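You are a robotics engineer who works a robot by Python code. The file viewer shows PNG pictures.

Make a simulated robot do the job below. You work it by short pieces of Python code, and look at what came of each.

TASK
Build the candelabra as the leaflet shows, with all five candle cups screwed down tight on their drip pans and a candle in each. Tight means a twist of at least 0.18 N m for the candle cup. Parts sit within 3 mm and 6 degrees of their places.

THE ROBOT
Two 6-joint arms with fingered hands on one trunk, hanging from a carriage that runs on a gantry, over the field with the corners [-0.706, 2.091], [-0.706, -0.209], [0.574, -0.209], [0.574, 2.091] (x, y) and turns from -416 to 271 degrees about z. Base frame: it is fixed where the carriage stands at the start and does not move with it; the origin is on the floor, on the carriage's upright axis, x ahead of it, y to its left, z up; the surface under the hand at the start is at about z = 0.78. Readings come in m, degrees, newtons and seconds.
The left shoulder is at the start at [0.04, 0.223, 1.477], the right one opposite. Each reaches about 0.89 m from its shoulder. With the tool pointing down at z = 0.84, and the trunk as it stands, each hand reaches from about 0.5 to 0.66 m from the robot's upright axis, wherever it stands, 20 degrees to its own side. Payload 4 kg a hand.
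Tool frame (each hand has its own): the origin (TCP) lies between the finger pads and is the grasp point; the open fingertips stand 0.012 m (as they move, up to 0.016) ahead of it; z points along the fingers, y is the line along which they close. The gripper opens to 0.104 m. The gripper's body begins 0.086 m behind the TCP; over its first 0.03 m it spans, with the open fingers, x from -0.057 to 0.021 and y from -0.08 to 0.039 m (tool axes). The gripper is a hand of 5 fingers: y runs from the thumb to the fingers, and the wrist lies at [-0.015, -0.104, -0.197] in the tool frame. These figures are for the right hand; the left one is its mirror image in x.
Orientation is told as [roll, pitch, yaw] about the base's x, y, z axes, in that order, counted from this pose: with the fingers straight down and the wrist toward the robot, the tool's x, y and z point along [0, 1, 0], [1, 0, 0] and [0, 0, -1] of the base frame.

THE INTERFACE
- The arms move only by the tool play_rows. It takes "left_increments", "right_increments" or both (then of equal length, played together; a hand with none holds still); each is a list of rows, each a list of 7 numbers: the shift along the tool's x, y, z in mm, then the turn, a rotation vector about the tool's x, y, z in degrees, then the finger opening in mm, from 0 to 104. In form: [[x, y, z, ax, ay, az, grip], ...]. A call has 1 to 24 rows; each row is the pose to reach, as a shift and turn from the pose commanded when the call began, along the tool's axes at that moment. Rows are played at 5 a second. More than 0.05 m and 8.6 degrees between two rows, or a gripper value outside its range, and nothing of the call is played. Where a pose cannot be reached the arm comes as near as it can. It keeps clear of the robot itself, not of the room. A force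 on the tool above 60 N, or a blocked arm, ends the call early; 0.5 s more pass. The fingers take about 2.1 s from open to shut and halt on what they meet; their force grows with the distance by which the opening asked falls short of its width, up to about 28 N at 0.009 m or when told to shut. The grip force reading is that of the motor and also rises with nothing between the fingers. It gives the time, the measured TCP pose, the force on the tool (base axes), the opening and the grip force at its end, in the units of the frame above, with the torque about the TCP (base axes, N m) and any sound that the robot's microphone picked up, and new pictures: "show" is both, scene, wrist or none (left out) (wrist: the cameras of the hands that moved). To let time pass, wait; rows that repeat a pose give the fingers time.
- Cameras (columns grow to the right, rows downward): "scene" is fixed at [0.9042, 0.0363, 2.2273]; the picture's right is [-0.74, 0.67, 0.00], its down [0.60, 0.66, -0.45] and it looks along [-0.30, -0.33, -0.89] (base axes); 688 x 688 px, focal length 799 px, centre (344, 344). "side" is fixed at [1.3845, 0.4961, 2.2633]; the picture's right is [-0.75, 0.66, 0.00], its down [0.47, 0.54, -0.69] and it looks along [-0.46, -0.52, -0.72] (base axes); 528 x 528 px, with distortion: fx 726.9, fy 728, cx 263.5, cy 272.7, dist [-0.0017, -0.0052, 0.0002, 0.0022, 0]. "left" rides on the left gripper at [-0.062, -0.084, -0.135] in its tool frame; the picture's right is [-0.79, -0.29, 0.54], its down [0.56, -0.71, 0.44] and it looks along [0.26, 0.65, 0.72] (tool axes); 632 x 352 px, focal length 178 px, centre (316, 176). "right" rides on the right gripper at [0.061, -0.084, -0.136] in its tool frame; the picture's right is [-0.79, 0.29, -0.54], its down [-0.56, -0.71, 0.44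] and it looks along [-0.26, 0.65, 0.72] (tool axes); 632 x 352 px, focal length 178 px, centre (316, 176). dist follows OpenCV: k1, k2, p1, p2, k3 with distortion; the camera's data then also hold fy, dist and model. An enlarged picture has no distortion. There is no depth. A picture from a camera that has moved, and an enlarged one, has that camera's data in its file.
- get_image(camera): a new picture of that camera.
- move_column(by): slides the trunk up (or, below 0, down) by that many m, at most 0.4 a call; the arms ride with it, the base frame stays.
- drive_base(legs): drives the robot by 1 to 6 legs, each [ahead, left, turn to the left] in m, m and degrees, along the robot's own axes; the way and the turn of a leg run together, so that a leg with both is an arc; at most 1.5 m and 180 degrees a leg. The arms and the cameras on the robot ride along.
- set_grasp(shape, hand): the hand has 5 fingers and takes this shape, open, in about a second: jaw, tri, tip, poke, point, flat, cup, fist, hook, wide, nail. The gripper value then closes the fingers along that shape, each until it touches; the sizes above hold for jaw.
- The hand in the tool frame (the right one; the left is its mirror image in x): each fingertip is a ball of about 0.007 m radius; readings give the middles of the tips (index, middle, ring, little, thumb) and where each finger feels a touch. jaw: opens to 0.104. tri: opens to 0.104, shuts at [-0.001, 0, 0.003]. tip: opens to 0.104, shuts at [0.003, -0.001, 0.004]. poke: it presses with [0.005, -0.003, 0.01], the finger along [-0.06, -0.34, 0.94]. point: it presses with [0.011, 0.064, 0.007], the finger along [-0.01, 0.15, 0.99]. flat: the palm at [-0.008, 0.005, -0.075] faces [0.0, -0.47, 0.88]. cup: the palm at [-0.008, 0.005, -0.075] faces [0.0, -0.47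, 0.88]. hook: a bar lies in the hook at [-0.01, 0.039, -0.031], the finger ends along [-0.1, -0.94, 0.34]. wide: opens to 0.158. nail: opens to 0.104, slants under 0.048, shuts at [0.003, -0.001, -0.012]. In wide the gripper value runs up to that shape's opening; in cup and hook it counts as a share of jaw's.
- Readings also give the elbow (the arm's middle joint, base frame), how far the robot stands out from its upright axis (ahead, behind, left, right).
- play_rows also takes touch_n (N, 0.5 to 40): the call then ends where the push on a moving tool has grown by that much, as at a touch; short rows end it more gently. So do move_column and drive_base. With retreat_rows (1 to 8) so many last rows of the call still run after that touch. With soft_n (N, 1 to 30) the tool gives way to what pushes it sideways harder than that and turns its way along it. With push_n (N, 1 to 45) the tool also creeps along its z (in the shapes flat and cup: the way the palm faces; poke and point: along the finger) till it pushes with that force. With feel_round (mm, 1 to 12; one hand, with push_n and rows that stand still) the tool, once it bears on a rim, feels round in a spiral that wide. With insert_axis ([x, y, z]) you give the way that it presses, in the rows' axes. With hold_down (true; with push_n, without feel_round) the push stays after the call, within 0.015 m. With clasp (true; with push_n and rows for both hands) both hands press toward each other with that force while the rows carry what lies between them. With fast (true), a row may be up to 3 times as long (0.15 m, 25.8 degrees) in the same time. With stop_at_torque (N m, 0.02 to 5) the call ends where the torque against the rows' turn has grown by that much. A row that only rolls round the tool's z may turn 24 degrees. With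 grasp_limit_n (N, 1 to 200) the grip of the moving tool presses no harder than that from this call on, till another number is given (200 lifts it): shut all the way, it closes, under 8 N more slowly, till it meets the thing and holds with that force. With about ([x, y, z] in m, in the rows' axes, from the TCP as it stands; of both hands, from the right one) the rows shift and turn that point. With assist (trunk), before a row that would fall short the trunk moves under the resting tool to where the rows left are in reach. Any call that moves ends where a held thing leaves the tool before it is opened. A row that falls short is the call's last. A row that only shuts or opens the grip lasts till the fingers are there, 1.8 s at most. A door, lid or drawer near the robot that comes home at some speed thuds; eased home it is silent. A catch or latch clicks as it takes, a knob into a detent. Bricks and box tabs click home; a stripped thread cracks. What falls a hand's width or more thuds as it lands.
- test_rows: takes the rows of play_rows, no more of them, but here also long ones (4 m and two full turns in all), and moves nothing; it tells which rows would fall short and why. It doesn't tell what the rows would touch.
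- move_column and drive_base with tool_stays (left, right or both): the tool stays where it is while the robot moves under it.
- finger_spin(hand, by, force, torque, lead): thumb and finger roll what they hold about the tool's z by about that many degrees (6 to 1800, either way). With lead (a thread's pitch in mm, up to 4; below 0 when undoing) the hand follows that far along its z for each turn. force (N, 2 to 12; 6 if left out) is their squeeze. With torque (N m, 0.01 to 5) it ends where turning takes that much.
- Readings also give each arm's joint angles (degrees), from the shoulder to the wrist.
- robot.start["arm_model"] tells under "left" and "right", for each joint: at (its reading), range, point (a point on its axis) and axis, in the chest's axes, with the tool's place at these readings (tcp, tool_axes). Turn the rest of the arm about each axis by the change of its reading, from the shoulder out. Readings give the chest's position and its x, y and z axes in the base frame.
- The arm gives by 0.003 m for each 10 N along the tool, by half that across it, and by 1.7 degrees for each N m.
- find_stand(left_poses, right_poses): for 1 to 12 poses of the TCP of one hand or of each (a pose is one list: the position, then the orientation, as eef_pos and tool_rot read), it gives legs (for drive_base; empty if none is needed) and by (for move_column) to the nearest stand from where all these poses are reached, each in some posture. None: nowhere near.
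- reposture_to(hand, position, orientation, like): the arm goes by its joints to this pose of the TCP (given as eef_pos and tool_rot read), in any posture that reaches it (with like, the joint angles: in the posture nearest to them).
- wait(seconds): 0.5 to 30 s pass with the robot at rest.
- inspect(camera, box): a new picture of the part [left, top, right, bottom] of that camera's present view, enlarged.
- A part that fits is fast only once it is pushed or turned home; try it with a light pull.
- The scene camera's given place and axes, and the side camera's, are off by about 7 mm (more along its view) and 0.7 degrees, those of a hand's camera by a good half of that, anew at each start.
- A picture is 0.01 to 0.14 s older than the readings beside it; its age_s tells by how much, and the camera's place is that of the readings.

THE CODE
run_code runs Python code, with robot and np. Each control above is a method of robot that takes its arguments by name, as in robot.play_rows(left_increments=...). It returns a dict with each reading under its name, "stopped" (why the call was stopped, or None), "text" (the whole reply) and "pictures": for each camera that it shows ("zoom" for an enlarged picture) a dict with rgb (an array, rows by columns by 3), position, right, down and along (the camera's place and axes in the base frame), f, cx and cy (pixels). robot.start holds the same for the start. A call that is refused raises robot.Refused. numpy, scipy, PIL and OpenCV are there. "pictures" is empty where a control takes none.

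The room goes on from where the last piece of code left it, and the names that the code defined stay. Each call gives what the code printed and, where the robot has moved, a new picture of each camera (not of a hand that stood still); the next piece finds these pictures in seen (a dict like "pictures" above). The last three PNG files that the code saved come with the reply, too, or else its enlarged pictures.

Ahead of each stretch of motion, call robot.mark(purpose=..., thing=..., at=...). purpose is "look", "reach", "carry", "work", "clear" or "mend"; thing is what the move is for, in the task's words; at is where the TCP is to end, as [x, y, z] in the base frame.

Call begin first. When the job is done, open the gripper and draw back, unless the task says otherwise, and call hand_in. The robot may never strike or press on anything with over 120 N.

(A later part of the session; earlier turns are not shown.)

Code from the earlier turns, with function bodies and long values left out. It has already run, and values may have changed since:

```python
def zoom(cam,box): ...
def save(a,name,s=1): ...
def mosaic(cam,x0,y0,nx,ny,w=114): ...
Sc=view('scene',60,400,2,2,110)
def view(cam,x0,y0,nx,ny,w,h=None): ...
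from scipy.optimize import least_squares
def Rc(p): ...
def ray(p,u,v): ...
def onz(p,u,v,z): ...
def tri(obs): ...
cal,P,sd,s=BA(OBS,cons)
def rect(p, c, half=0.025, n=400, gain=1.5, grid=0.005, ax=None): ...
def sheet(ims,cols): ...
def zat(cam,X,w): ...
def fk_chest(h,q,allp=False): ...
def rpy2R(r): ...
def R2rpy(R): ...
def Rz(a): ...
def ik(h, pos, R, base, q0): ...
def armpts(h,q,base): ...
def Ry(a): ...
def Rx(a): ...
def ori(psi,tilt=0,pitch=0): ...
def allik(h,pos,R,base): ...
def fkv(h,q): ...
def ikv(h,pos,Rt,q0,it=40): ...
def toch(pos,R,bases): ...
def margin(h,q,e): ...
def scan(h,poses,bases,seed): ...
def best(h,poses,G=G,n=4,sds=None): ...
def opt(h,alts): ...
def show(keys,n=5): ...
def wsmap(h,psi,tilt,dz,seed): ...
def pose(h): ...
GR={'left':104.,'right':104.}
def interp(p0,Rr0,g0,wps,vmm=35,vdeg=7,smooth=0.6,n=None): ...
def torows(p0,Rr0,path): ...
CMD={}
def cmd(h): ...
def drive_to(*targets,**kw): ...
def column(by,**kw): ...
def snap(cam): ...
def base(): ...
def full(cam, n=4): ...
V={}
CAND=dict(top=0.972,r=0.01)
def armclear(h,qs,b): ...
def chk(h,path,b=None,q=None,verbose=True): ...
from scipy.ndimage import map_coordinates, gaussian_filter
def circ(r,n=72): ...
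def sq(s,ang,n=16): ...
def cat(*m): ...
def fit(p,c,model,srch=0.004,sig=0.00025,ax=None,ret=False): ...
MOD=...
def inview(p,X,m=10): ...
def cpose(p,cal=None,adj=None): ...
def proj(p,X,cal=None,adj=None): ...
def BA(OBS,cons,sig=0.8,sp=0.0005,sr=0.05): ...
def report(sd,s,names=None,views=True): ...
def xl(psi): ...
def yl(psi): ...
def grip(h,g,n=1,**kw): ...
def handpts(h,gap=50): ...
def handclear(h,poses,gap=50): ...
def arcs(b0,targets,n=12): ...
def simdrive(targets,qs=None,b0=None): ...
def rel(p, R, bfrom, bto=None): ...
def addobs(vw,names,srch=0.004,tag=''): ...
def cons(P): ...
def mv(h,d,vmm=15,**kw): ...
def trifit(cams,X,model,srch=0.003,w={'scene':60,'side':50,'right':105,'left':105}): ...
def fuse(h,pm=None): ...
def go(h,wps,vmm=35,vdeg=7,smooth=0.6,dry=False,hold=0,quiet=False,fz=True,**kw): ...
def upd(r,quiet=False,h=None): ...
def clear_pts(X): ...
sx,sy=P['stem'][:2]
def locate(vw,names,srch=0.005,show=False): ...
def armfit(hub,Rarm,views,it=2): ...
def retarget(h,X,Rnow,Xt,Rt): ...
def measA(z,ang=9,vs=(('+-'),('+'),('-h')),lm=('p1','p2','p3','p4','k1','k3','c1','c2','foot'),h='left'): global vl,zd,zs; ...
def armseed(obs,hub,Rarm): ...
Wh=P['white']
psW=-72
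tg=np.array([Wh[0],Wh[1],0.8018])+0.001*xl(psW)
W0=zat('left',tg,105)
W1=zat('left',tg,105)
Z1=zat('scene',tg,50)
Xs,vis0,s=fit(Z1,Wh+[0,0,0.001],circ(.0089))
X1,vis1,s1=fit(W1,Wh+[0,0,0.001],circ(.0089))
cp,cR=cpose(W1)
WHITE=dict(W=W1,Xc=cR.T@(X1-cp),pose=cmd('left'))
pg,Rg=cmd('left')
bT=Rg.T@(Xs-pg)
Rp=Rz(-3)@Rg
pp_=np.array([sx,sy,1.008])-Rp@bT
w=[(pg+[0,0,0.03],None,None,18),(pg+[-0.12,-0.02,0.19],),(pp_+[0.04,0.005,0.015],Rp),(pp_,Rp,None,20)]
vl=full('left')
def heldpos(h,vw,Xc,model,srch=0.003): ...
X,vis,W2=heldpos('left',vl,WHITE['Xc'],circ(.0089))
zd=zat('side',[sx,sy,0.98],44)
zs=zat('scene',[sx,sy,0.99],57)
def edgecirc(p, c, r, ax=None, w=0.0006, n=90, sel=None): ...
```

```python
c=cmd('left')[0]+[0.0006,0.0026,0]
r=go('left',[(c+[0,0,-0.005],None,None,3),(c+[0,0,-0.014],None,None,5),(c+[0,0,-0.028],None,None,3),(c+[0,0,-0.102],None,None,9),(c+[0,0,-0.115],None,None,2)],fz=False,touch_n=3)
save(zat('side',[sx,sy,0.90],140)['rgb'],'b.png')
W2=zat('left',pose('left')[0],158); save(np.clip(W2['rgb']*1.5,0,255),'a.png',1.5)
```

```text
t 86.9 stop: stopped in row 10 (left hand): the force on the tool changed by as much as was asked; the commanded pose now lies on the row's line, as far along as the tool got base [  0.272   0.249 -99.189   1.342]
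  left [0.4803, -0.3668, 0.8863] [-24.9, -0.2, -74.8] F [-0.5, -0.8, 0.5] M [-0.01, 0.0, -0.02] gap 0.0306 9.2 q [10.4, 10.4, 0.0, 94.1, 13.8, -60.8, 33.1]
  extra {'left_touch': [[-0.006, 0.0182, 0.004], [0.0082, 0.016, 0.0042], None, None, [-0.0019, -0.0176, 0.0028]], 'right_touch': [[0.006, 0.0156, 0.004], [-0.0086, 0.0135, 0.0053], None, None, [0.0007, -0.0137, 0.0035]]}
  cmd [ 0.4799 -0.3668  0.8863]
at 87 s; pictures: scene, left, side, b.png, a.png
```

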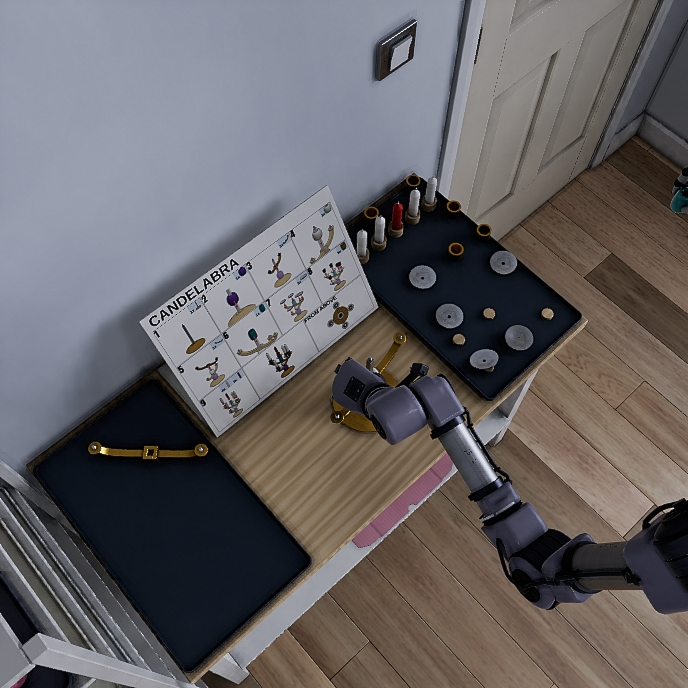

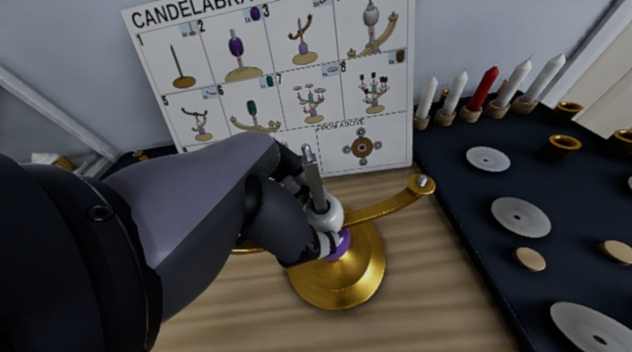

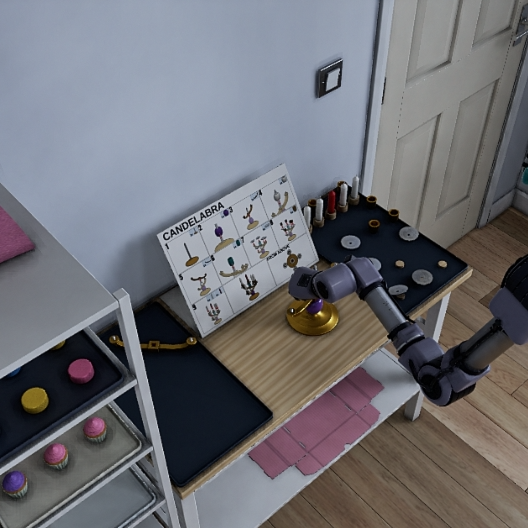

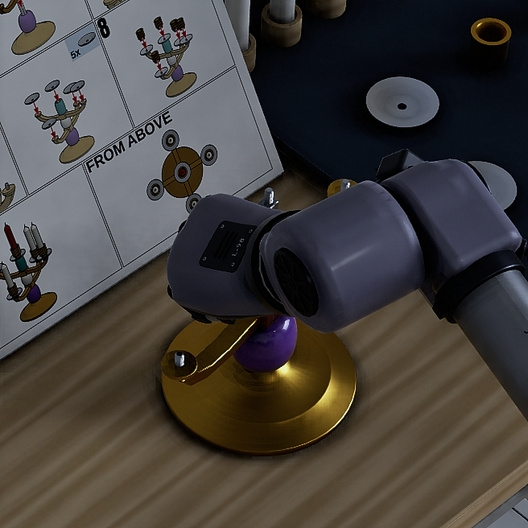

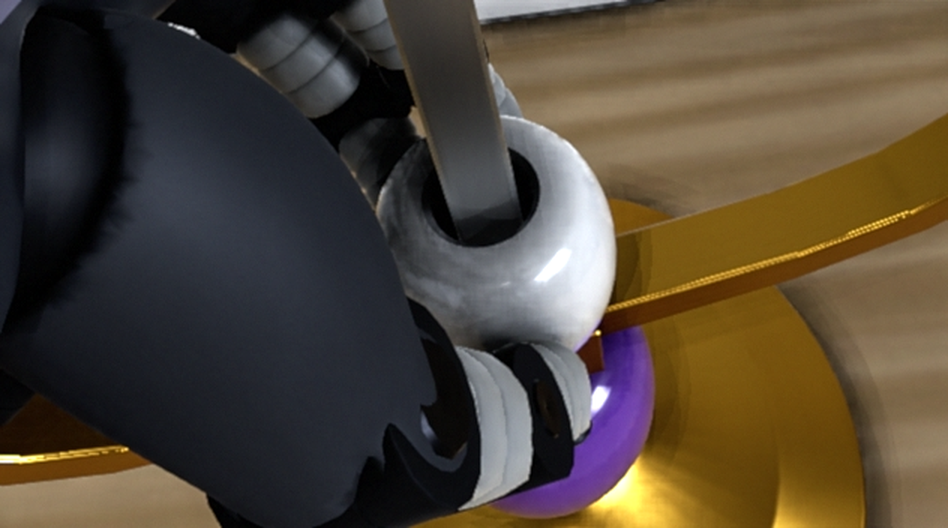

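```python
robot.mark(purpose='clear',thing='white bead',at=[0.56,-0.35,0.96])
r=grip('left',54)
Bh=P['Bhub']; angB=np.degrees(np.arctan2(*(P['B1']-P['B2'])[1::-1])); psB=angB-90; TB=-8
CAND.update(r=0.01)
for L2 in [(0.5,0.08,-110),(0.45,0.03,-102),(0.53,0.05,-108),(0.45,0.0,-105)]:
    print(L2)
    ph,Rh=rel(Bh+[0,0.01,0.14],ori(psB,TB),L2); print(ph,R2rpy(Rh))
    c=cmd('left')[0]
    w=[(c+[0.022,0.005,0.036],None,54,18),(c+[0.075,0.015,0.07],None,50,30),(ph,Rh,44)]
    pth=interp(*cmd('left'),54,w); ms,qs,el=chk('left',pth)
    simdrive([L2],{'left':qs[-1]})
    pth=interp(Bh+[0,0.01,0.14],ori(psB,TB),44,[(Bh,)]); chk('left',pth,list(L2)+[1.342],qs[-1]); print(handclear('left',pth))
save(np.zeros((8,8,3)),'a.png')
```

```text
t 88.5 stop: None base [  0.272   0.249 -99.189   1.342]
  left [0.4804, -0.3666, 0.8862] [-25.0, -0.1, -74.7] F [-0.1, -0.3, 0.26] M [0.04, 0.0, 0.01] gap 0.0534 0.1 q [10.4, 10.4, 0.0, 94.1, 13.9, -60.8, 33.1]
  extra {'right_touch': [[0.0075, 0.0163, 0.0041], [-0.0079, 0.0139, 0.0052], None, None, [0.0013, -0.0146, 0.0027]]}
  tips [[-0.0092, 0.0347, 0.0042], [0.0101, 0.0344, 0.003], [0.0261, -0.0065, -0.0564], [0.0416, -0.0096, -0.062], [0.0, -0.0352, 0.0037]]
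(0.5, 0.08, -110)
[ 0.7411 -0.3004  0.9369] [  -8.        0.     -122.4481]
 chk 14 rows; margins [33, 35, 37, 41, 40, 39, 40, 42, 44, 47, 51, 54, 52, 51] q end [  6.  58.  82.  83. -64. -33.] max step 12.0 elbow [0.766  0.0788 1.1633] wrist [ 0.8328 -0.235   1.1301]
 arm clearance {'wall': 0.38, 'shelf': 0.172, 'leaf': 0.267, 'cand': 0.063, 'table': 0.196}
 x range 0.5 y min 0.08
  left arm {'wall': 0.136, 'shelf': 0.045, 'leaf': 0.18, 'cand': 0.314, 'table': 0.26} 
      hand {'wall': 0.072, 'shelf': 0.071, 'leaf': 0.065, 'cand': 0.217, 'table': 0.135} end [ 0.8572 -0.5477  0.9369] [  -8.    -0.  -133.3]
  right arm {'wall': 0.48, 'shelf': 0.791, 'leaf': 0.512, 'cand': 0.449, 'table': 0.312} 
      hand {'wall': 0.379, 'shelf': 0.992, 'leaf': 0.428, 'cand': 0.446, 'table': 0.212} end [-0.01   -0.2829  1.0106] [  24.9   -0.2 -136.7]
 chk 6 rows; margins [50, 50, 50, 46, 37, 33] q end [ 22.  40.  49.  74. -63. -59.] max step 9.0 elbow [ 0.8619 -0.2275  1.109 ] wrist [ 0.9596 -0.5107  0.9901]
 arm clearance {'wall': 0.126, 'shelf': 0.045, 'leaf': 0.139, 'cand': 0.354, 'table': 0.12}
{'wall': 0.062, 'shelf': 0.071, 'leaf': 0.056, 'cand': 0.376, 'table': 0.0}
(0.45, 0.03, -102)
[ 0.7076 -0.3079  0.9369] [  -8.        0.     -130.4481]
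 chk 15 rows; margins [33, 35, 37, 41, 40, 39, 40, 42, 44, 46, 50, 51, 47, 44, 43] q end [ 11.  53.  82.  80. -72. -38.] max step 10.0 elbow [0.7446 0.0601 1.1432] wrist [ 0.8075 -0.2559  1.1301]
 arm clearance {'wall': 0.38, 'shelf': 0.198, 'leaf': 0.267, 'cand': 0.063, 'table': 0.196}
 x range 0.45 y min 0.03
  left arm {'wall': 0.136, 'shelf': 0.045, 'leaf': 0.18, 'cand': 0.285, 'table': 0.26} 
      hand {'wall': 0.072, 'shelf': 0.071, 'leaf': 0.065, 'cand': 0.18, 'table': 0.135} end [ 0.8572 -0.5477  0.9369] [  -8.    -0.  -133.3]
  right arm {'wall': 0.361, 'shelf': 0.814, 'leaf': 0.437, 'cand': 0.425, 'table': 0.258} 
      hand {'wall': 0.257, 'shelf': 0.994, 'leaf': 0.36, 'cand': 0.432, 'table': 0.212} end [-0.0045 -0.4004  1.0106] [  24.9   -0.2 -128.7]
 chk 6 rows; margins [43, 43, 44, 45, 37, 33] q end [ 25.  37.  48.  71. -67. -63.] max step 9.0 elbow [ 0.8332 -0.2375  1.1051] wrist [ 0.9596 -0.5107  0.9901]
 arm clearance {'wall': 0.125, 'shelf': 0.045, 'leaf': 0.138, 'cand': 0.329, 'table': 0.12}
{'wall': 0.062, 'shelf': 0.071, 'leaf': 0.056, 'cand': 0.376, 'table': 0.0}
(0.53, 0.05, -108)
[ 0.6874 -0.2913  0.9369] [  -8.        0.     -124.4481]
 chk 14 rows; margins [33, 35, 37, 41, 39, 39, 39, 40, 41, 43, 45, 48, 50, 51] q end [  2.  56.  93.  78. -63. -25.] max step 10.0 elbow [0.7622 0.092  1.1513] wrist [ 0.7814 -0.2292  1.1301]
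 arm clearance {'wall': 0.38, 'shelf': 0.224, 'leaf': 0.267, 'cand': 0.063, 'table': 0.196}
 x range 0.53 y min 0.05
  left arm {'wall': 0.136, 'shelf': 0.014, 'leaf': 0.18, 'cand': 0.272, 'table': 0.26} 
      hand {'wall': 0.072, 'shelf': 0.071, 'leaf': 0.065, 'cand': 0.167, 'table': 0.135} end [ 0.8572 -0.5477  0.9369] [  -8.    -0.  -133.3]
  right arm {'wall': 0.432, 'shelf': 0.75, 'leaf': 0.459, 'cand': 0.4, 'table': 0.286} 
      hand {'wall': 0.33, 'shelf': 0.95, 'leaf': 0.37, 'cand': 0.396, 'table': 0.211} end [ 0.033  -0.3305  1.0106] [  24.9   -0.2 -134.7]
 chk 6 rows; margins [52, 51, 51, 52, 52, 50] q end [ 13.  38.  65.  70. -61. -48.] max step 7.0 elbow [ 0.904  -0.2077  1.0847] wrist [ 0.9596 -0.5107  0.9901]
 arm clearance {'wall': 0.126, 'shelf': 0.019, 'leaf': 0.14, 'cand': 0.38, 'table': 0.12}
{'wall': 0.062, 'shelf': 0.071, 'leaf': 0.056, 'cand': 0.376, 'table': 0.0}
(0.45, 0.0, -105)
[ 0.7331 -0.2545  0.9369] [  -8.        0.     -127.4481]
 chk 15 rows; margins [33, 35, 37, 41, 40, 38, 38, 39, 40, 41, 43, 45, 45, 47, 48] q end [ -9.  69.  91.  97. -53. -36.] max step 11.0 elbow [0.8017 0.1123 1.2157] wrist [ 0.8302 -0.1973  1.1301]
 arm clearance {'wall': 0.38, 'shelf': 0.176, 'leaf': 0.267, 'cand': 0.063, 'table': 0.196}
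 x range 0.45 y min 0.0
  left arm {'wall': 0.136, 'shelf': 0.037, 'leaf': 0.18, 'cand': 0.319, 'table': 0.26} 
      hand {'wall': 0.072, 'shelf': 0.071, 'leaf': 0.065, 'cand': 0.212, 'table': 0.135} end [ 0.8572 -0.5477  0.9369] [  -8.    -0.  -133.3]
  right arm {'wall': 0.356, 'shelf': 0.808, 'leaf': 0.44, 'cand': 0.436, 'table': 0.255} 
      hand {'wall': 0.253, 'shelf': 1.013, 'leaf': 0.373, 'cand': 0.454, 'table': 0.214} end [-0.0264 -0.406   1.0106] [  24.9   -0.2 -131.7]
 chk 6 rows; margins [49, 52, 54, 53, 51, 48] q end [  8.  44.  64.  80. -62. -56.] max step 7.0 elbow [ 0.8707 -0.2221  1.1032] wrist [ 0.9596 -0.5107  0.9901]
 arm clearance {'wall': 0.126, 'shelf': 0.041, 'leaf': 0.139, 'cand': 0.359, 'table': 0.12}
{'wall': 0.062, 'shelf': 0.071, 'leaf': 0.056, 'cand': 0.376, 'table': 0.0}
at 89 s; pictures: scene, left, side, a.png
```

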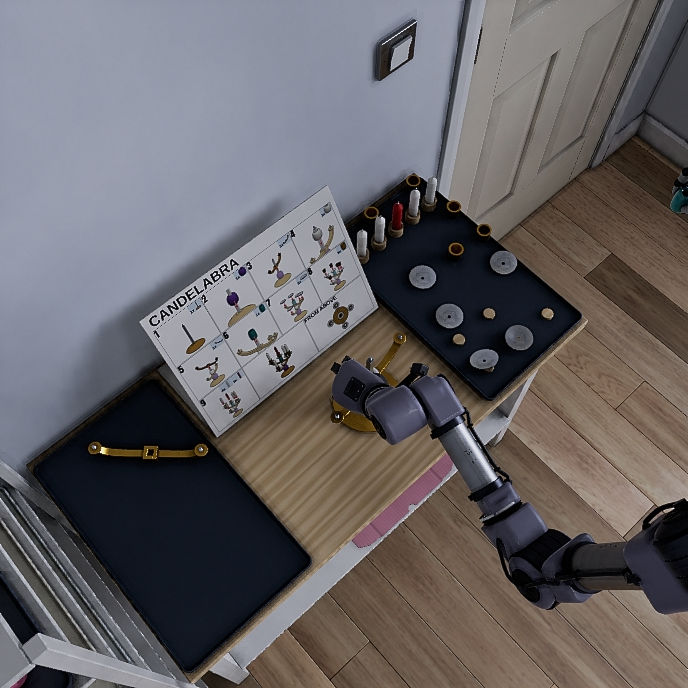

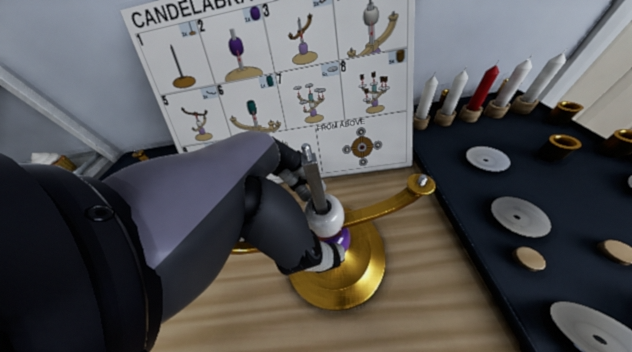

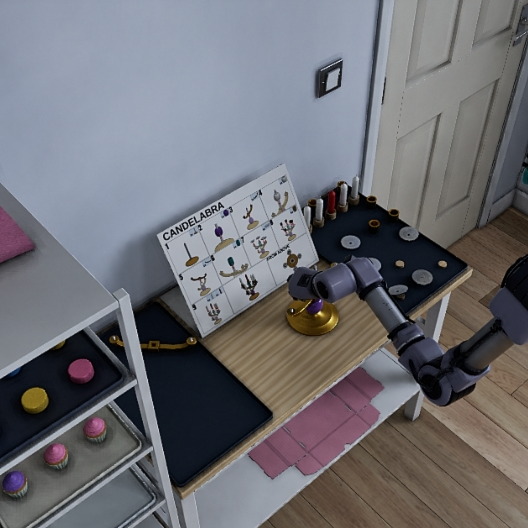

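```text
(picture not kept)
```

```python
L2=(0.45,0.03,-102); TB=-6
robot.mark(purpose='reach',thing='second arm',at=Bh.tolist())
ph,Rh=rel(Bh+[-0.015,0.025,0.14],ori(psB,TB),L2)
c=cmd('left')[0]
r=go('left',[(c+[0.022,0.005,0.036],None,54,18),(c+[0.075,0.015,0.07],None,50,30),(ph,Rh,44)])
r=drive_to(L2)
tg=np.array([Bh[0],Bh[1],0.797])-0.0008*xl(psB)
w=[(tg+[0,0,0.028],ori(psB,TB),42)]
go('left',w,dry=True,vmm=25); r=go('left',w,vmm=25)
vl=full('left'); W0=zat('left',Bh,158)
X,vis,s=fit(W0,Bh,MOD['Bhub'],0.006); X2,vis2,s=fit(vl,P['B2'],MOD['B2'],0.006); print(X,Bh,X2,P['B2'])
print('hub in level frame',(X-pose('left')[0])@xl(psB),(X-pose('left')[0])@yl(psB))
save(W0['rgb'],'a.png',1.5); save(sheet([vis,vis2],2),'b.png')
```

```text
t 92.0 stop: None base [  0.272   0.249 -99.189   1.342]
  left [0.6919, -0.2931, 0.9384] [-6.0, 0.0, -130.1] F [0.4, -0.7, 0.2] M [-0.05, 0.02, -0.02] gap 0.0444 0.1 q [4.1, 55.7, 0.0, 90.9, 80.1, -65.8, -32.5]
  extra {'right_touch': [[0.0056, 0.016, 0.0035], [-0.0083, 0.0144, 0.0036], None, None, [-0.0001, -0.0138, 0.0034]]}
  cmd [ 0.6919 -0.2935  0.9372]
t 94.2 stop: None base [   0.45     0.029 -102.058    1.342]
  left [0.8423, -0.5335, 0.9384] [-5.9, 0.1, -133.0] F [-0.3, -0.8, -0.2] M [-0.01, 0.01, -0.02] gap 0.0444 0.1 q [4.1, 55.8, 0.0, 91.0, 80.1, -65.7, -32.5]
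  right [-0.0059, -0.4004, 1.0095] [24.8, -0.1, -128.8] F [0.8, -1.1, -0.5] M [-0.01, -0.01, 0.02] gap 0.0257 10.0 q [3.7, 30.3, 0.0, 119.3, 25.1, -75.9, 50.1]
  extra {'right_touch': [[0.0058, 0.0161, 0.0026], [-0.0084, 0.0147, 0.0039], None, None, [0.001, -0.0146, 0.0029]]}
 chk 7 rows; margins [48, 48, 47, 47, 47, 47, 46] q end [ 18.  40.  62.  71. -67. -55.] max step 6.0 elbow [ 0.853  -0.2106  1.1011] wrist [ 0.9541 -0.5055  1.0196]
 arm clearance {'wall': 0.131, 'shelf': 0.051, 'leaf': 0.145, 'cand': 0.349, 'table': 0.149}
 hand {'wall': 0.064, 'shelf': 0.075, 'leaf': 0.048, 'cand': 0.356, 'table': 0.023}
t 95.9 stop: None base [   0.45     0.029 -102.064    1.342]
  left [0.8564, -0.5574, 0.8241] [-6.2, 0.0, -133.0] F [0.6, 0.4, -0.3] M [-0.02, 0.04, 0.01] gap 0.0427 0.2 q [17.9, 40.0, 0.0, 61.6, 71.5, -67.1, -55.1]
  extra {'right_touch': [[0.0067, 0.016, 0.003], [-0.0074, 0.0144, 0.0052], None, None, [0.0016, -0.0145, 0.0025]]}
  cmd [ 0.8565 -0.5573  0.8246]
[ 0.8578 -0.5583  0.7969] [ 0.8572 -0.5577  0.7969] [ 0.7871 -0.4913  0.8172] [ 0.786  -0.4905  0.8172]
hub in level frame 0.0016154548833573952 -0.0003384327779310983
at 96 s; pictures: scene, right, left, side, a.png, b.png
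```

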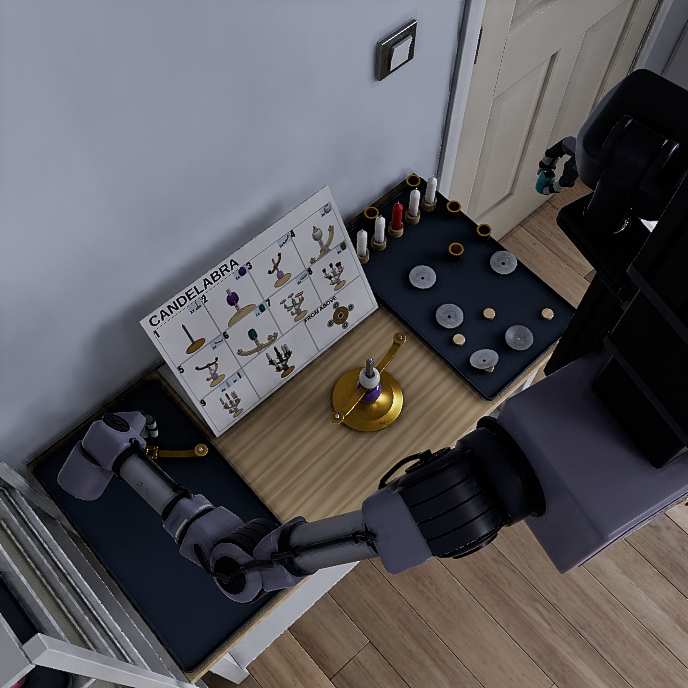

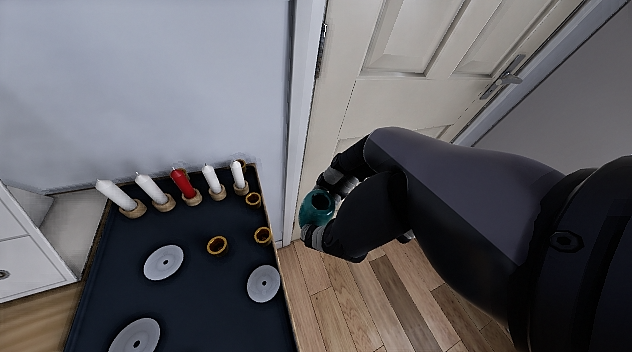

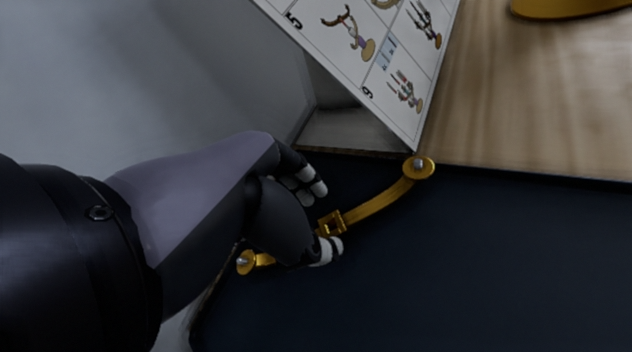

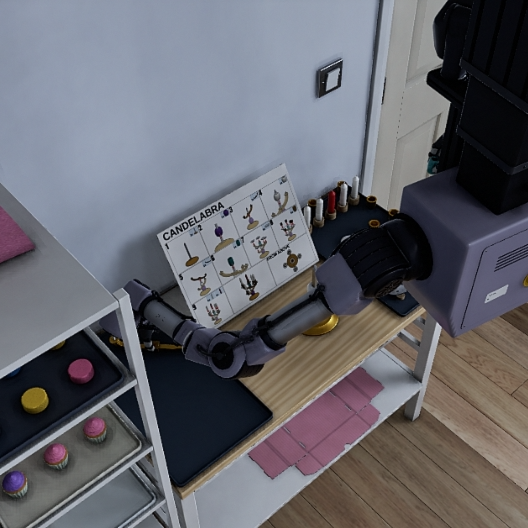

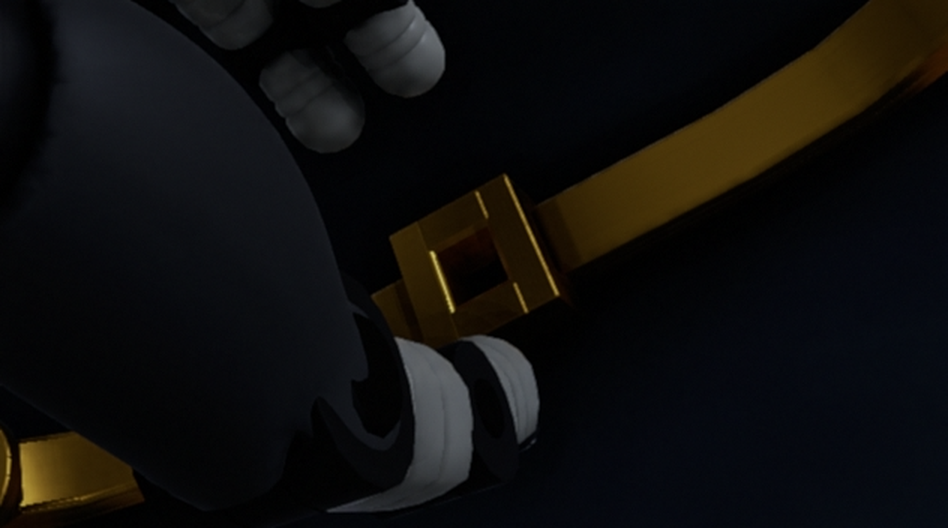

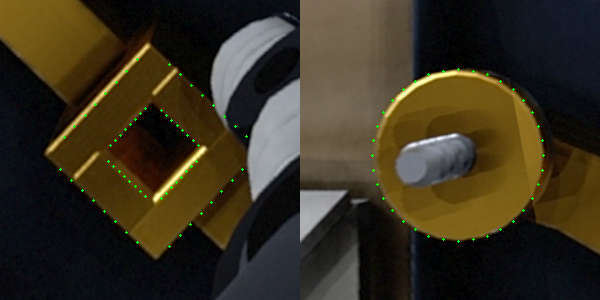

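```python
V['r8']=full('right'); V['r8']['vid']='r8'
c=cmd('left')[0]+0.0006*xl(psB)
r=go('left',[(c+[0,0,-0.022],None,40,7),(c+[0,0,-0.033],None,40,1.5)],touch_n=2)
p0,Rr0=cmd('left'); p1=p0+[0,0,0.0005]
r=robot.play_rows(left_increments=torows(p0,Rr0,[(p1,Rr0,5)]*5),grasp_limit_n=15); CMD['left']=(p1,Rr0); GR['left']=5
upd(r,h='left')
p,R=pose('left'); print('touch world',[None if t is None else (p+R@np.array(t)).round(4) for t in r['left_touch']])
W1=zat('left',Bh,158); save(np.clip(W1['rgb']*1.8,0,255),'a.png',1.5)
save(V['r8']['rgb'][500:1300,300:1300],'b.png',1.5)
```

```text
t 98.8 stop: stopped in row 11 (left hand): the force on the tool changed by as much as was asked; the commanded pose now lies on the row's line, as far along as the tool got base [   0.45     0.029 -102.064    1.342]
  left [0.8553, -0.557, 0.797] [-6.0, 0.0, -133.2] F [-0.5, 0.9, 0.1] M [0.02, 0.04, 0.0] gap 0.0405 0.0 q [20.9, 37.6, 0.0, 53.9, 70.6, -65.4, -60.8]
  extra {'left_touch': [None, [0.0142, 0.0256, 0.0119], None, None, None], 'right_touch': [[0.0068, 0.0165, 0.0037], [-0.0084, 0.0146, 0.0046], None, None, [0.0006, -0.0142, 0.0033]]}
  cmd [ 0.857  -0.5577  0.797 ]
t 100.8 stop: None base [   0.45     0.029 -102.064    1.342]
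  left [0.8552, -0.5568, 0.7975] [-6.1, 0.0, -133.2] F [-0.26, -0.26, -0.01] M [0.0, 0.0, 0.0] gap 0.0201 15.2 q [20.7, 37.6, 0.0, 54.2, 70.6, -65.5, -60.6]
  extra {'left_touch': [[-0.0068, 0.0124, 0.0038], [0.0098, 0.0123, 0.0035], None, None, [-0.0002, -0.0123, 0.0028]], 'right_touch': [[0.0065, 0.0168, 0.0045], [-0.0088, 0.0137, 0.0034], None, None, [0.0006, -0.0142, 0.003]]}
touch world [array([ 0.8415, -0.5609,  0.7944]), array([ 0.8536, -0.5722,  0.793 ]), None, None, array([ 0.8633, -0.5475,  0.7947])]
at 101 s; pictures: scene, left, side, a.png, b.png
```

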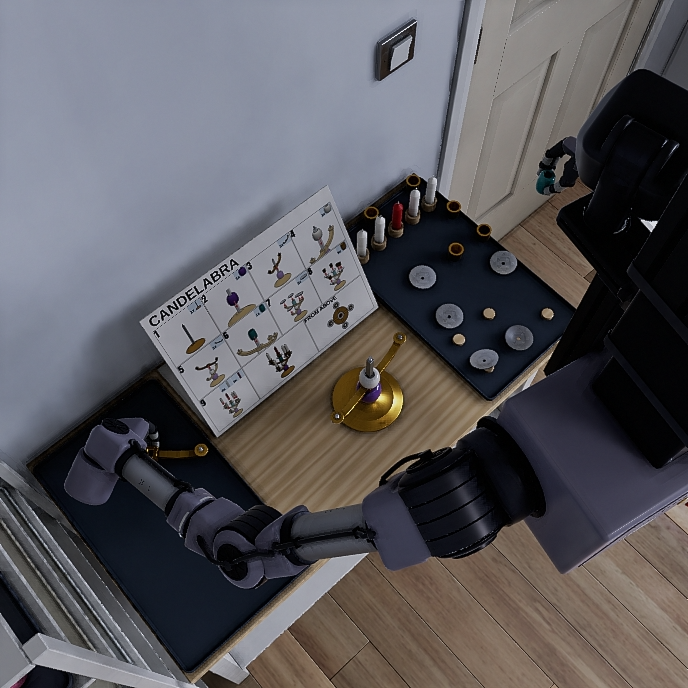

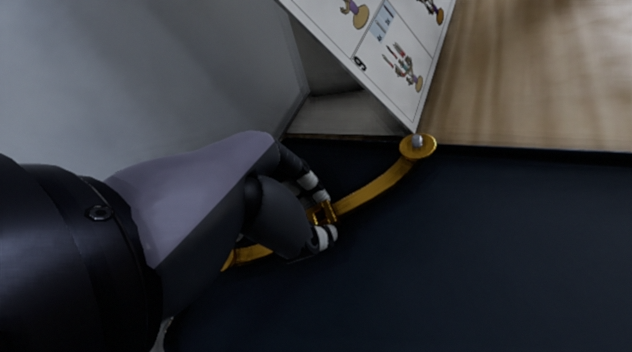

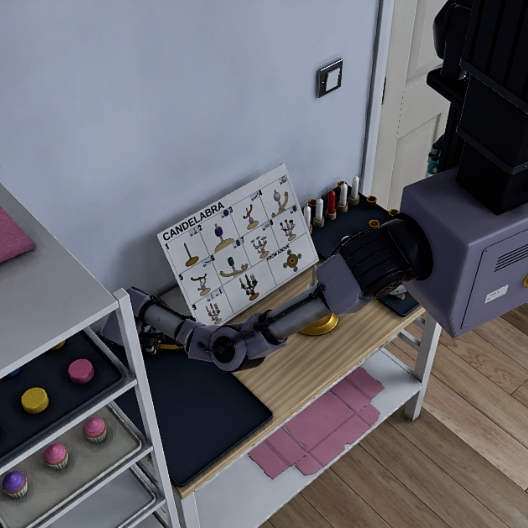

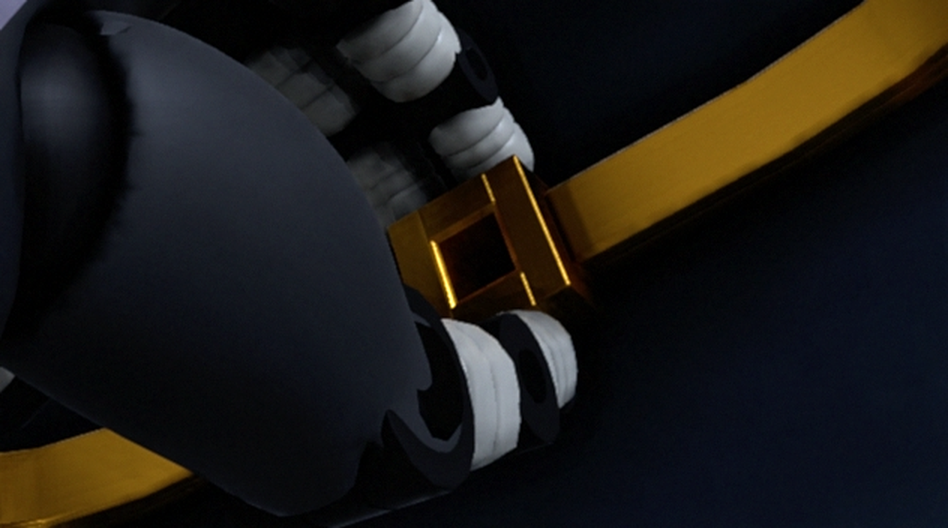

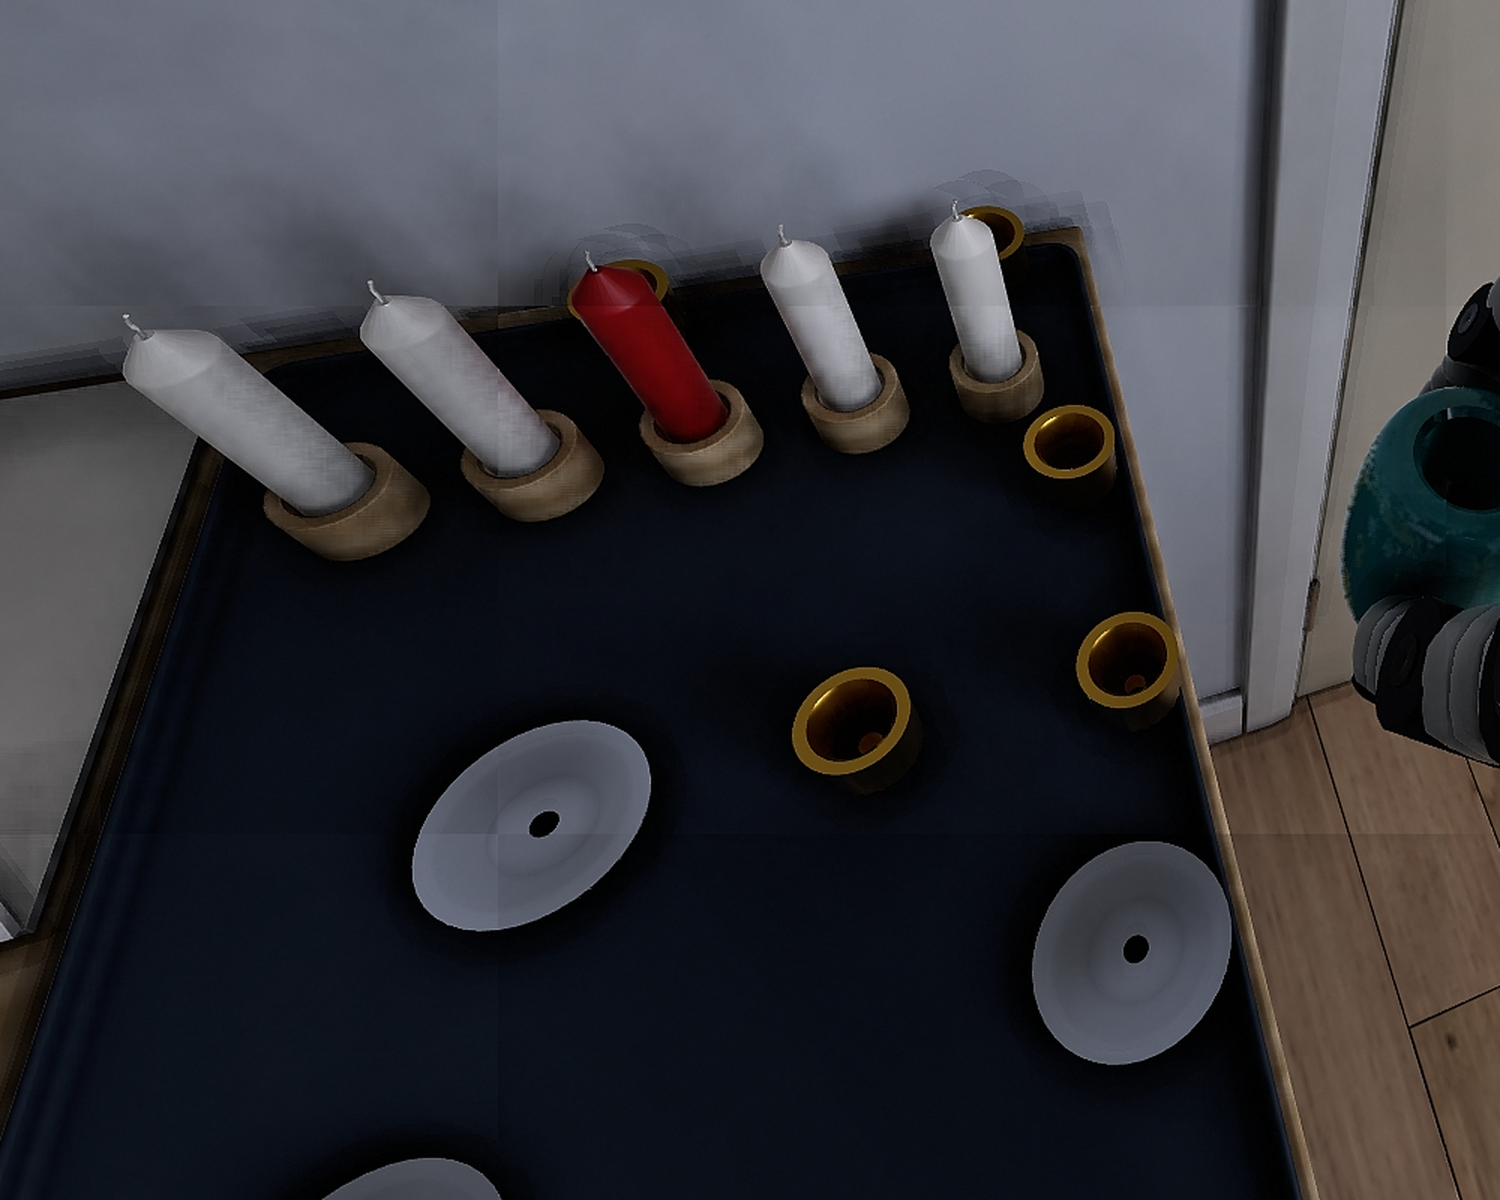

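```python
pg,Rg=cmd('left'); hubT=Rg.T@(Bh-pg); Rp=Rz(-81-angB)@Rg; print(R2rpy(Rp))
pp_=np.array([sx,sy,1.008])-Rp@hubT
CAND.update(r=0.01)
for L3 in [(0.28,0.27,-120),(0.33,0.3,-125),(0.22,0.25,-115)]:
    ph,Rh=rel(pp_+[0.0,0.0,0.01],Rp,L3); print(L3,ph,R2rpy(Rh))
    w=[(pg+[0,0,0.03],None,None,12),(ph,Rh)]
    pth=interp(pg,Rg,5,w); ms,qs,el=chk('left',pth)
    simdrive([L3],{'left':qs[-1]})
    B=arcs(base(),[L3]); E=[]
    for b in B:
        p_,R_=rel(ph,Rh,base(),b); E+=[p_+R_@np.array([s_*0.11,0,-0.02]) for s_ in (-1,1)]
    for p_,R_,_ in pth: E+=[p_+R_@np.array([s_*0.11,0,-0.02]) for s_ in (-1,1)]
    print('  ends',{k:round(float(v.min()),3) for k,v in clear_pts(np.array(E)).items()})
    chk('left',interp(pp_,Rp,5,[(pp_-[0,0,0.1],)]),list(L3)+[1.342],qs[-1])
save(np.zeros((8,8,3)),'a.png')
```

```text
[  -6.1      -0.0001 -170.8706]
(0.28, 0.27, -120) [ 0.8359 -0.5185  1.0186] [  -6.1      -0.0001 -152.9345]
 chk 10 rows; margins [39, 42, 46, 45, 42, 40, 37, 35, 34, 33] q end [ 12.  62.  92.  93. -81. -46.] max step 7.0 elbow [ 0.9437 -0.1812  1.1899] wrist [ 0.9452 -0.5029  1.2131]
 arm clearance {'wall': 0.13, 'shelf': 0.05, 'leaf': 0.137, 'cand': 0.336, 'table': 0.125}
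 x range 0.432 y min 0.048
  left arm {'wall': 0.15, 'shelf': 0.082, 'leaf': 0.164, 'cand': 0.159, 'table': 0.342} 
      hand {'wall': 0.114, 'shelf': 0.128, 'leaf': 0.063, 'cand': 0.022, 'table': 0.217} end [ 0.4785 -0.3696  1.0186] [  -6.1   -0.  -170.9]
  right arm {'wall': 0.394, 'shelf': 0.838, 'leaf': 0.475, 'cand': 0.456, 'table': 0.271} 
      hand {'wall': 0.29, 'shelf': 1.023, 'leaf': 0.401, 'cand': 0.463, 'table': 0.216} end [-0.2852  0.0014  1.0105] [  24.8   -0.1 -146.7]
  ends {'wall': 0.073, 'shelf': 0.122, 'leaf': 0.053, 'cand': 0.104, 'table': 0.032}
 chk 5 rows; margins [33, 34, 34, 34, 34] q end [ 12.  49.  81.  82. -80. -57.] max step 4.0 elbow [ 0.6412 -0.0715  1.1281] wrist [ 0.5873 -0.3885  1.1031]
 arm clearance {'wall': 0.264, 'shelf': 0.343, 'leaf': 0.187, 'cand': 0.06, 'table': 0.232}
(0.33, 0.3, -125) [ 0.8478 -0.5299  1.0186] [  -6.1      -0.0001 -147.9345]
 chk 10 rows; margins [39, 42, 46, 46, 43, 41, 39, 37, 35, 35] q end [ 12.  62.  90.  92. -80. -43.] max step 7.0 elbow [ 0.9428 -0.1834  1.19  ] wrist [ 0.9553 -0.5049  1.2131]
 arm clearance {'wall': 0.13, 'shelf': 0.049, 'leaf': 0.137, 'cand': 0.335, 'table': 0.125}
 x range 0.435 y min 0.051
  left arm {'wall': 0.144, 'shelf': 0.079, 'leaf': 0.159, 'cand': 0.159, 'table': 0.342} 
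      hand {'wall': 0.101, 'shelf': 0.117, 'leaf': 0.054, 'cand': 0.022, 'table': 0.217} end [ 0.4785 -0.3696  1.0186] [  -6.1   -0.  -170.9]
  right arm {'wall': 0.401, 'shelf': 0.837, 'leaf': 0.478, 'cand': 0.457, 'table': 0.273} 
      hand {'wall': 0.297, 'shelf': 1.023, 'leaf': 0.404, 'cand': 0.463, 'table': 0.216} end [-0.2565  0.0817  1.0105] [  24.8   -0.1 -151.7]
  ends {'wall': 0.073, 'shelf': 0.122, 'leaf': 0.045, 'cand': 0.101, 'table': 0.032}
 chk 5 rows; margins [35, 36, 36, 36, 36] q end [ 13.  49.  78.  82. -78. -55.] max step 4.0 elbow [ 0.6585 -0.0751  1.1302] wrist [ 0.5873 -0.3885  1.1031]
 arm clearance {'wall': 0.264, 'shelf': 0.327, 'leaf': 0.187, 'cand': 0.06, 'table': 0.232}
(0.22, 0.25, -115) [ 0.8408 -0.5171  1.0186] [  -6.1      -0.0001 -157.9345]
 chk 10 rows; margins [39, 42, 46, 45, 41, 38, 35, 31, 29, 28] q end [ 15.  60.  89.  93. -87. -51.] max step 6.0 elbow [ 0.9365 -0.1902  1.1843] wrist [ 0.951  -0.5111  1.2131]
 arm clearance {'wall': 0.13, 'shelf': 0.049, 'leaf': 0.137, 'cand': 0.336, 'table': 0.125}
 x range 0.427 y min 0.047
  left arm {'wall': 0.146, 'shelf': 0.087, 'leaf': 0.165, 'cand': 0.159, 'table': 0.342} 
      hand {'wall': 0.118, 'shelf': 0.125, 'leaf': 0.066, 'cand': 0.022, 'table': 0.217} end [ 0.4785 -0.3696  1.0186] [  -6.1   -0.  -170.9]
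  right arm {'wall': 0.389, 'shelf': 0.842, 'leaf': 0.472, 'cand': 0.457, 'table': 0.268} 
      hand {'wall': 0.284, 'shelf': 1.025, 'leaf': 0.399, 'cand': 0.464, 'table': 0.216} end [-0.3197 -0.0668  1.0105] [  24.8   -0.1 -141.7]
  ends {'wall': 0.073, 'shelf': 0.122, 'leaf': 0.053, 'cand': 0.107, 'table': 0.032}
 chk 5 rows; margins [28, 29, 29, 30, 30] q end [ 14.  48.  78.  82. -85. -63.] max step 4.0 elbow [ 0.6018 -0.0673  1.128 ] wrist [ 0.5873 -0.3885  1.103 ]
 arm clearance {'wall': 0.264, 'shelf': 0.378, 'leaf': 0.187, 'cand': 0.06, 'table': 0.232}
at 101 s; pictures: a.png
```

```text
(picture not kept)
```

```python
L3=(0.28,0.27,-120)
robot.mark(purpose='carry',thing='second arm',at=[sx,sy,0.914])
ph,Rh=rel(pp_+[0.0,0.0,0.005],Rp,L3)
r=go('left',[(pg+[0,0,0.03],None,None,12),(ph,Rh)])
assert r['left_finger_gap']>0.017
r=drive_to(L3)
vl=full('left'); save(vl['rgb'],'a.png',0.6)
zs=zat('scene',[sx,sy,1.03],140); zd=zat('side',[sx,sy,1.03],110); save(np.hstack([zs['rgb'][80:608],zd['rgb']]),'b.png',1.3)
```

```text
t 103.2 stop: None base [   0.45     0.029 -102.064    1.342]
  left [0.8364, -0.5187, 1.0134] [-6.2, -0.3, -152.9] F [0.3, -0.9, -3.0] M [0.0, 0.01, -0.02] gap 0.0201 15.0 q [10.9, 61.9, 0.0, 92.4, 93.6, -80.6, -45.9]
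  extra {'left_touch': [[-0.0073, 0.0124, 0.0043], [0.0101, 0.0124, 0.0041], None, None, [0.0005, -0.0121, 0.0029]], 'right_touch': [[0.0061, 0.0167, 0.0041], [-0.0088, 0.0138, 0.0038], None, None, [0.0013, -0.0136, 0.0031]]}
  cmd [ 0.8361 -0.5186  1.0135]
t 105.5 stop: None base [   0.283    0.267 -120.232    1.342]
  left [0.4784, -0.3703, 1.0139] [-6.2, -0.3, -171.0] F [-0.5, -0.1, -2.7] M [0.02, -0.01, 0.0] gap 0.0203 14.8 q [10.9, 61.9, 0.0, 92.3, 93.6, -80.6, -45.9]
  right [-0.2827, 0.0018, 1.0103] [24.9, 0.0, -146.9] F [0.0, 0.1, 0.2] M [0.03, 0.01, -0.03] gap 0.0241 9.5 q [3.7, 30.3, 0.0, 119.3, 25.1, -75.9, 50.1]
  extra {'left_touch': [[-0.0069, 0.0119, 0.0036], [0.0102, 0.0115, 0.0024], None, None, [-0.0007, -0.0129, 0.0027]], 'right_touch': [[0.0058, 0.0157, 0.004], [-0.0082, 0.0143, 0.0041], None, None, [0.0015, -0.0144, 0.003]]}
at 105 s; pictures: scene, right, left, side, a.png, b.png
```

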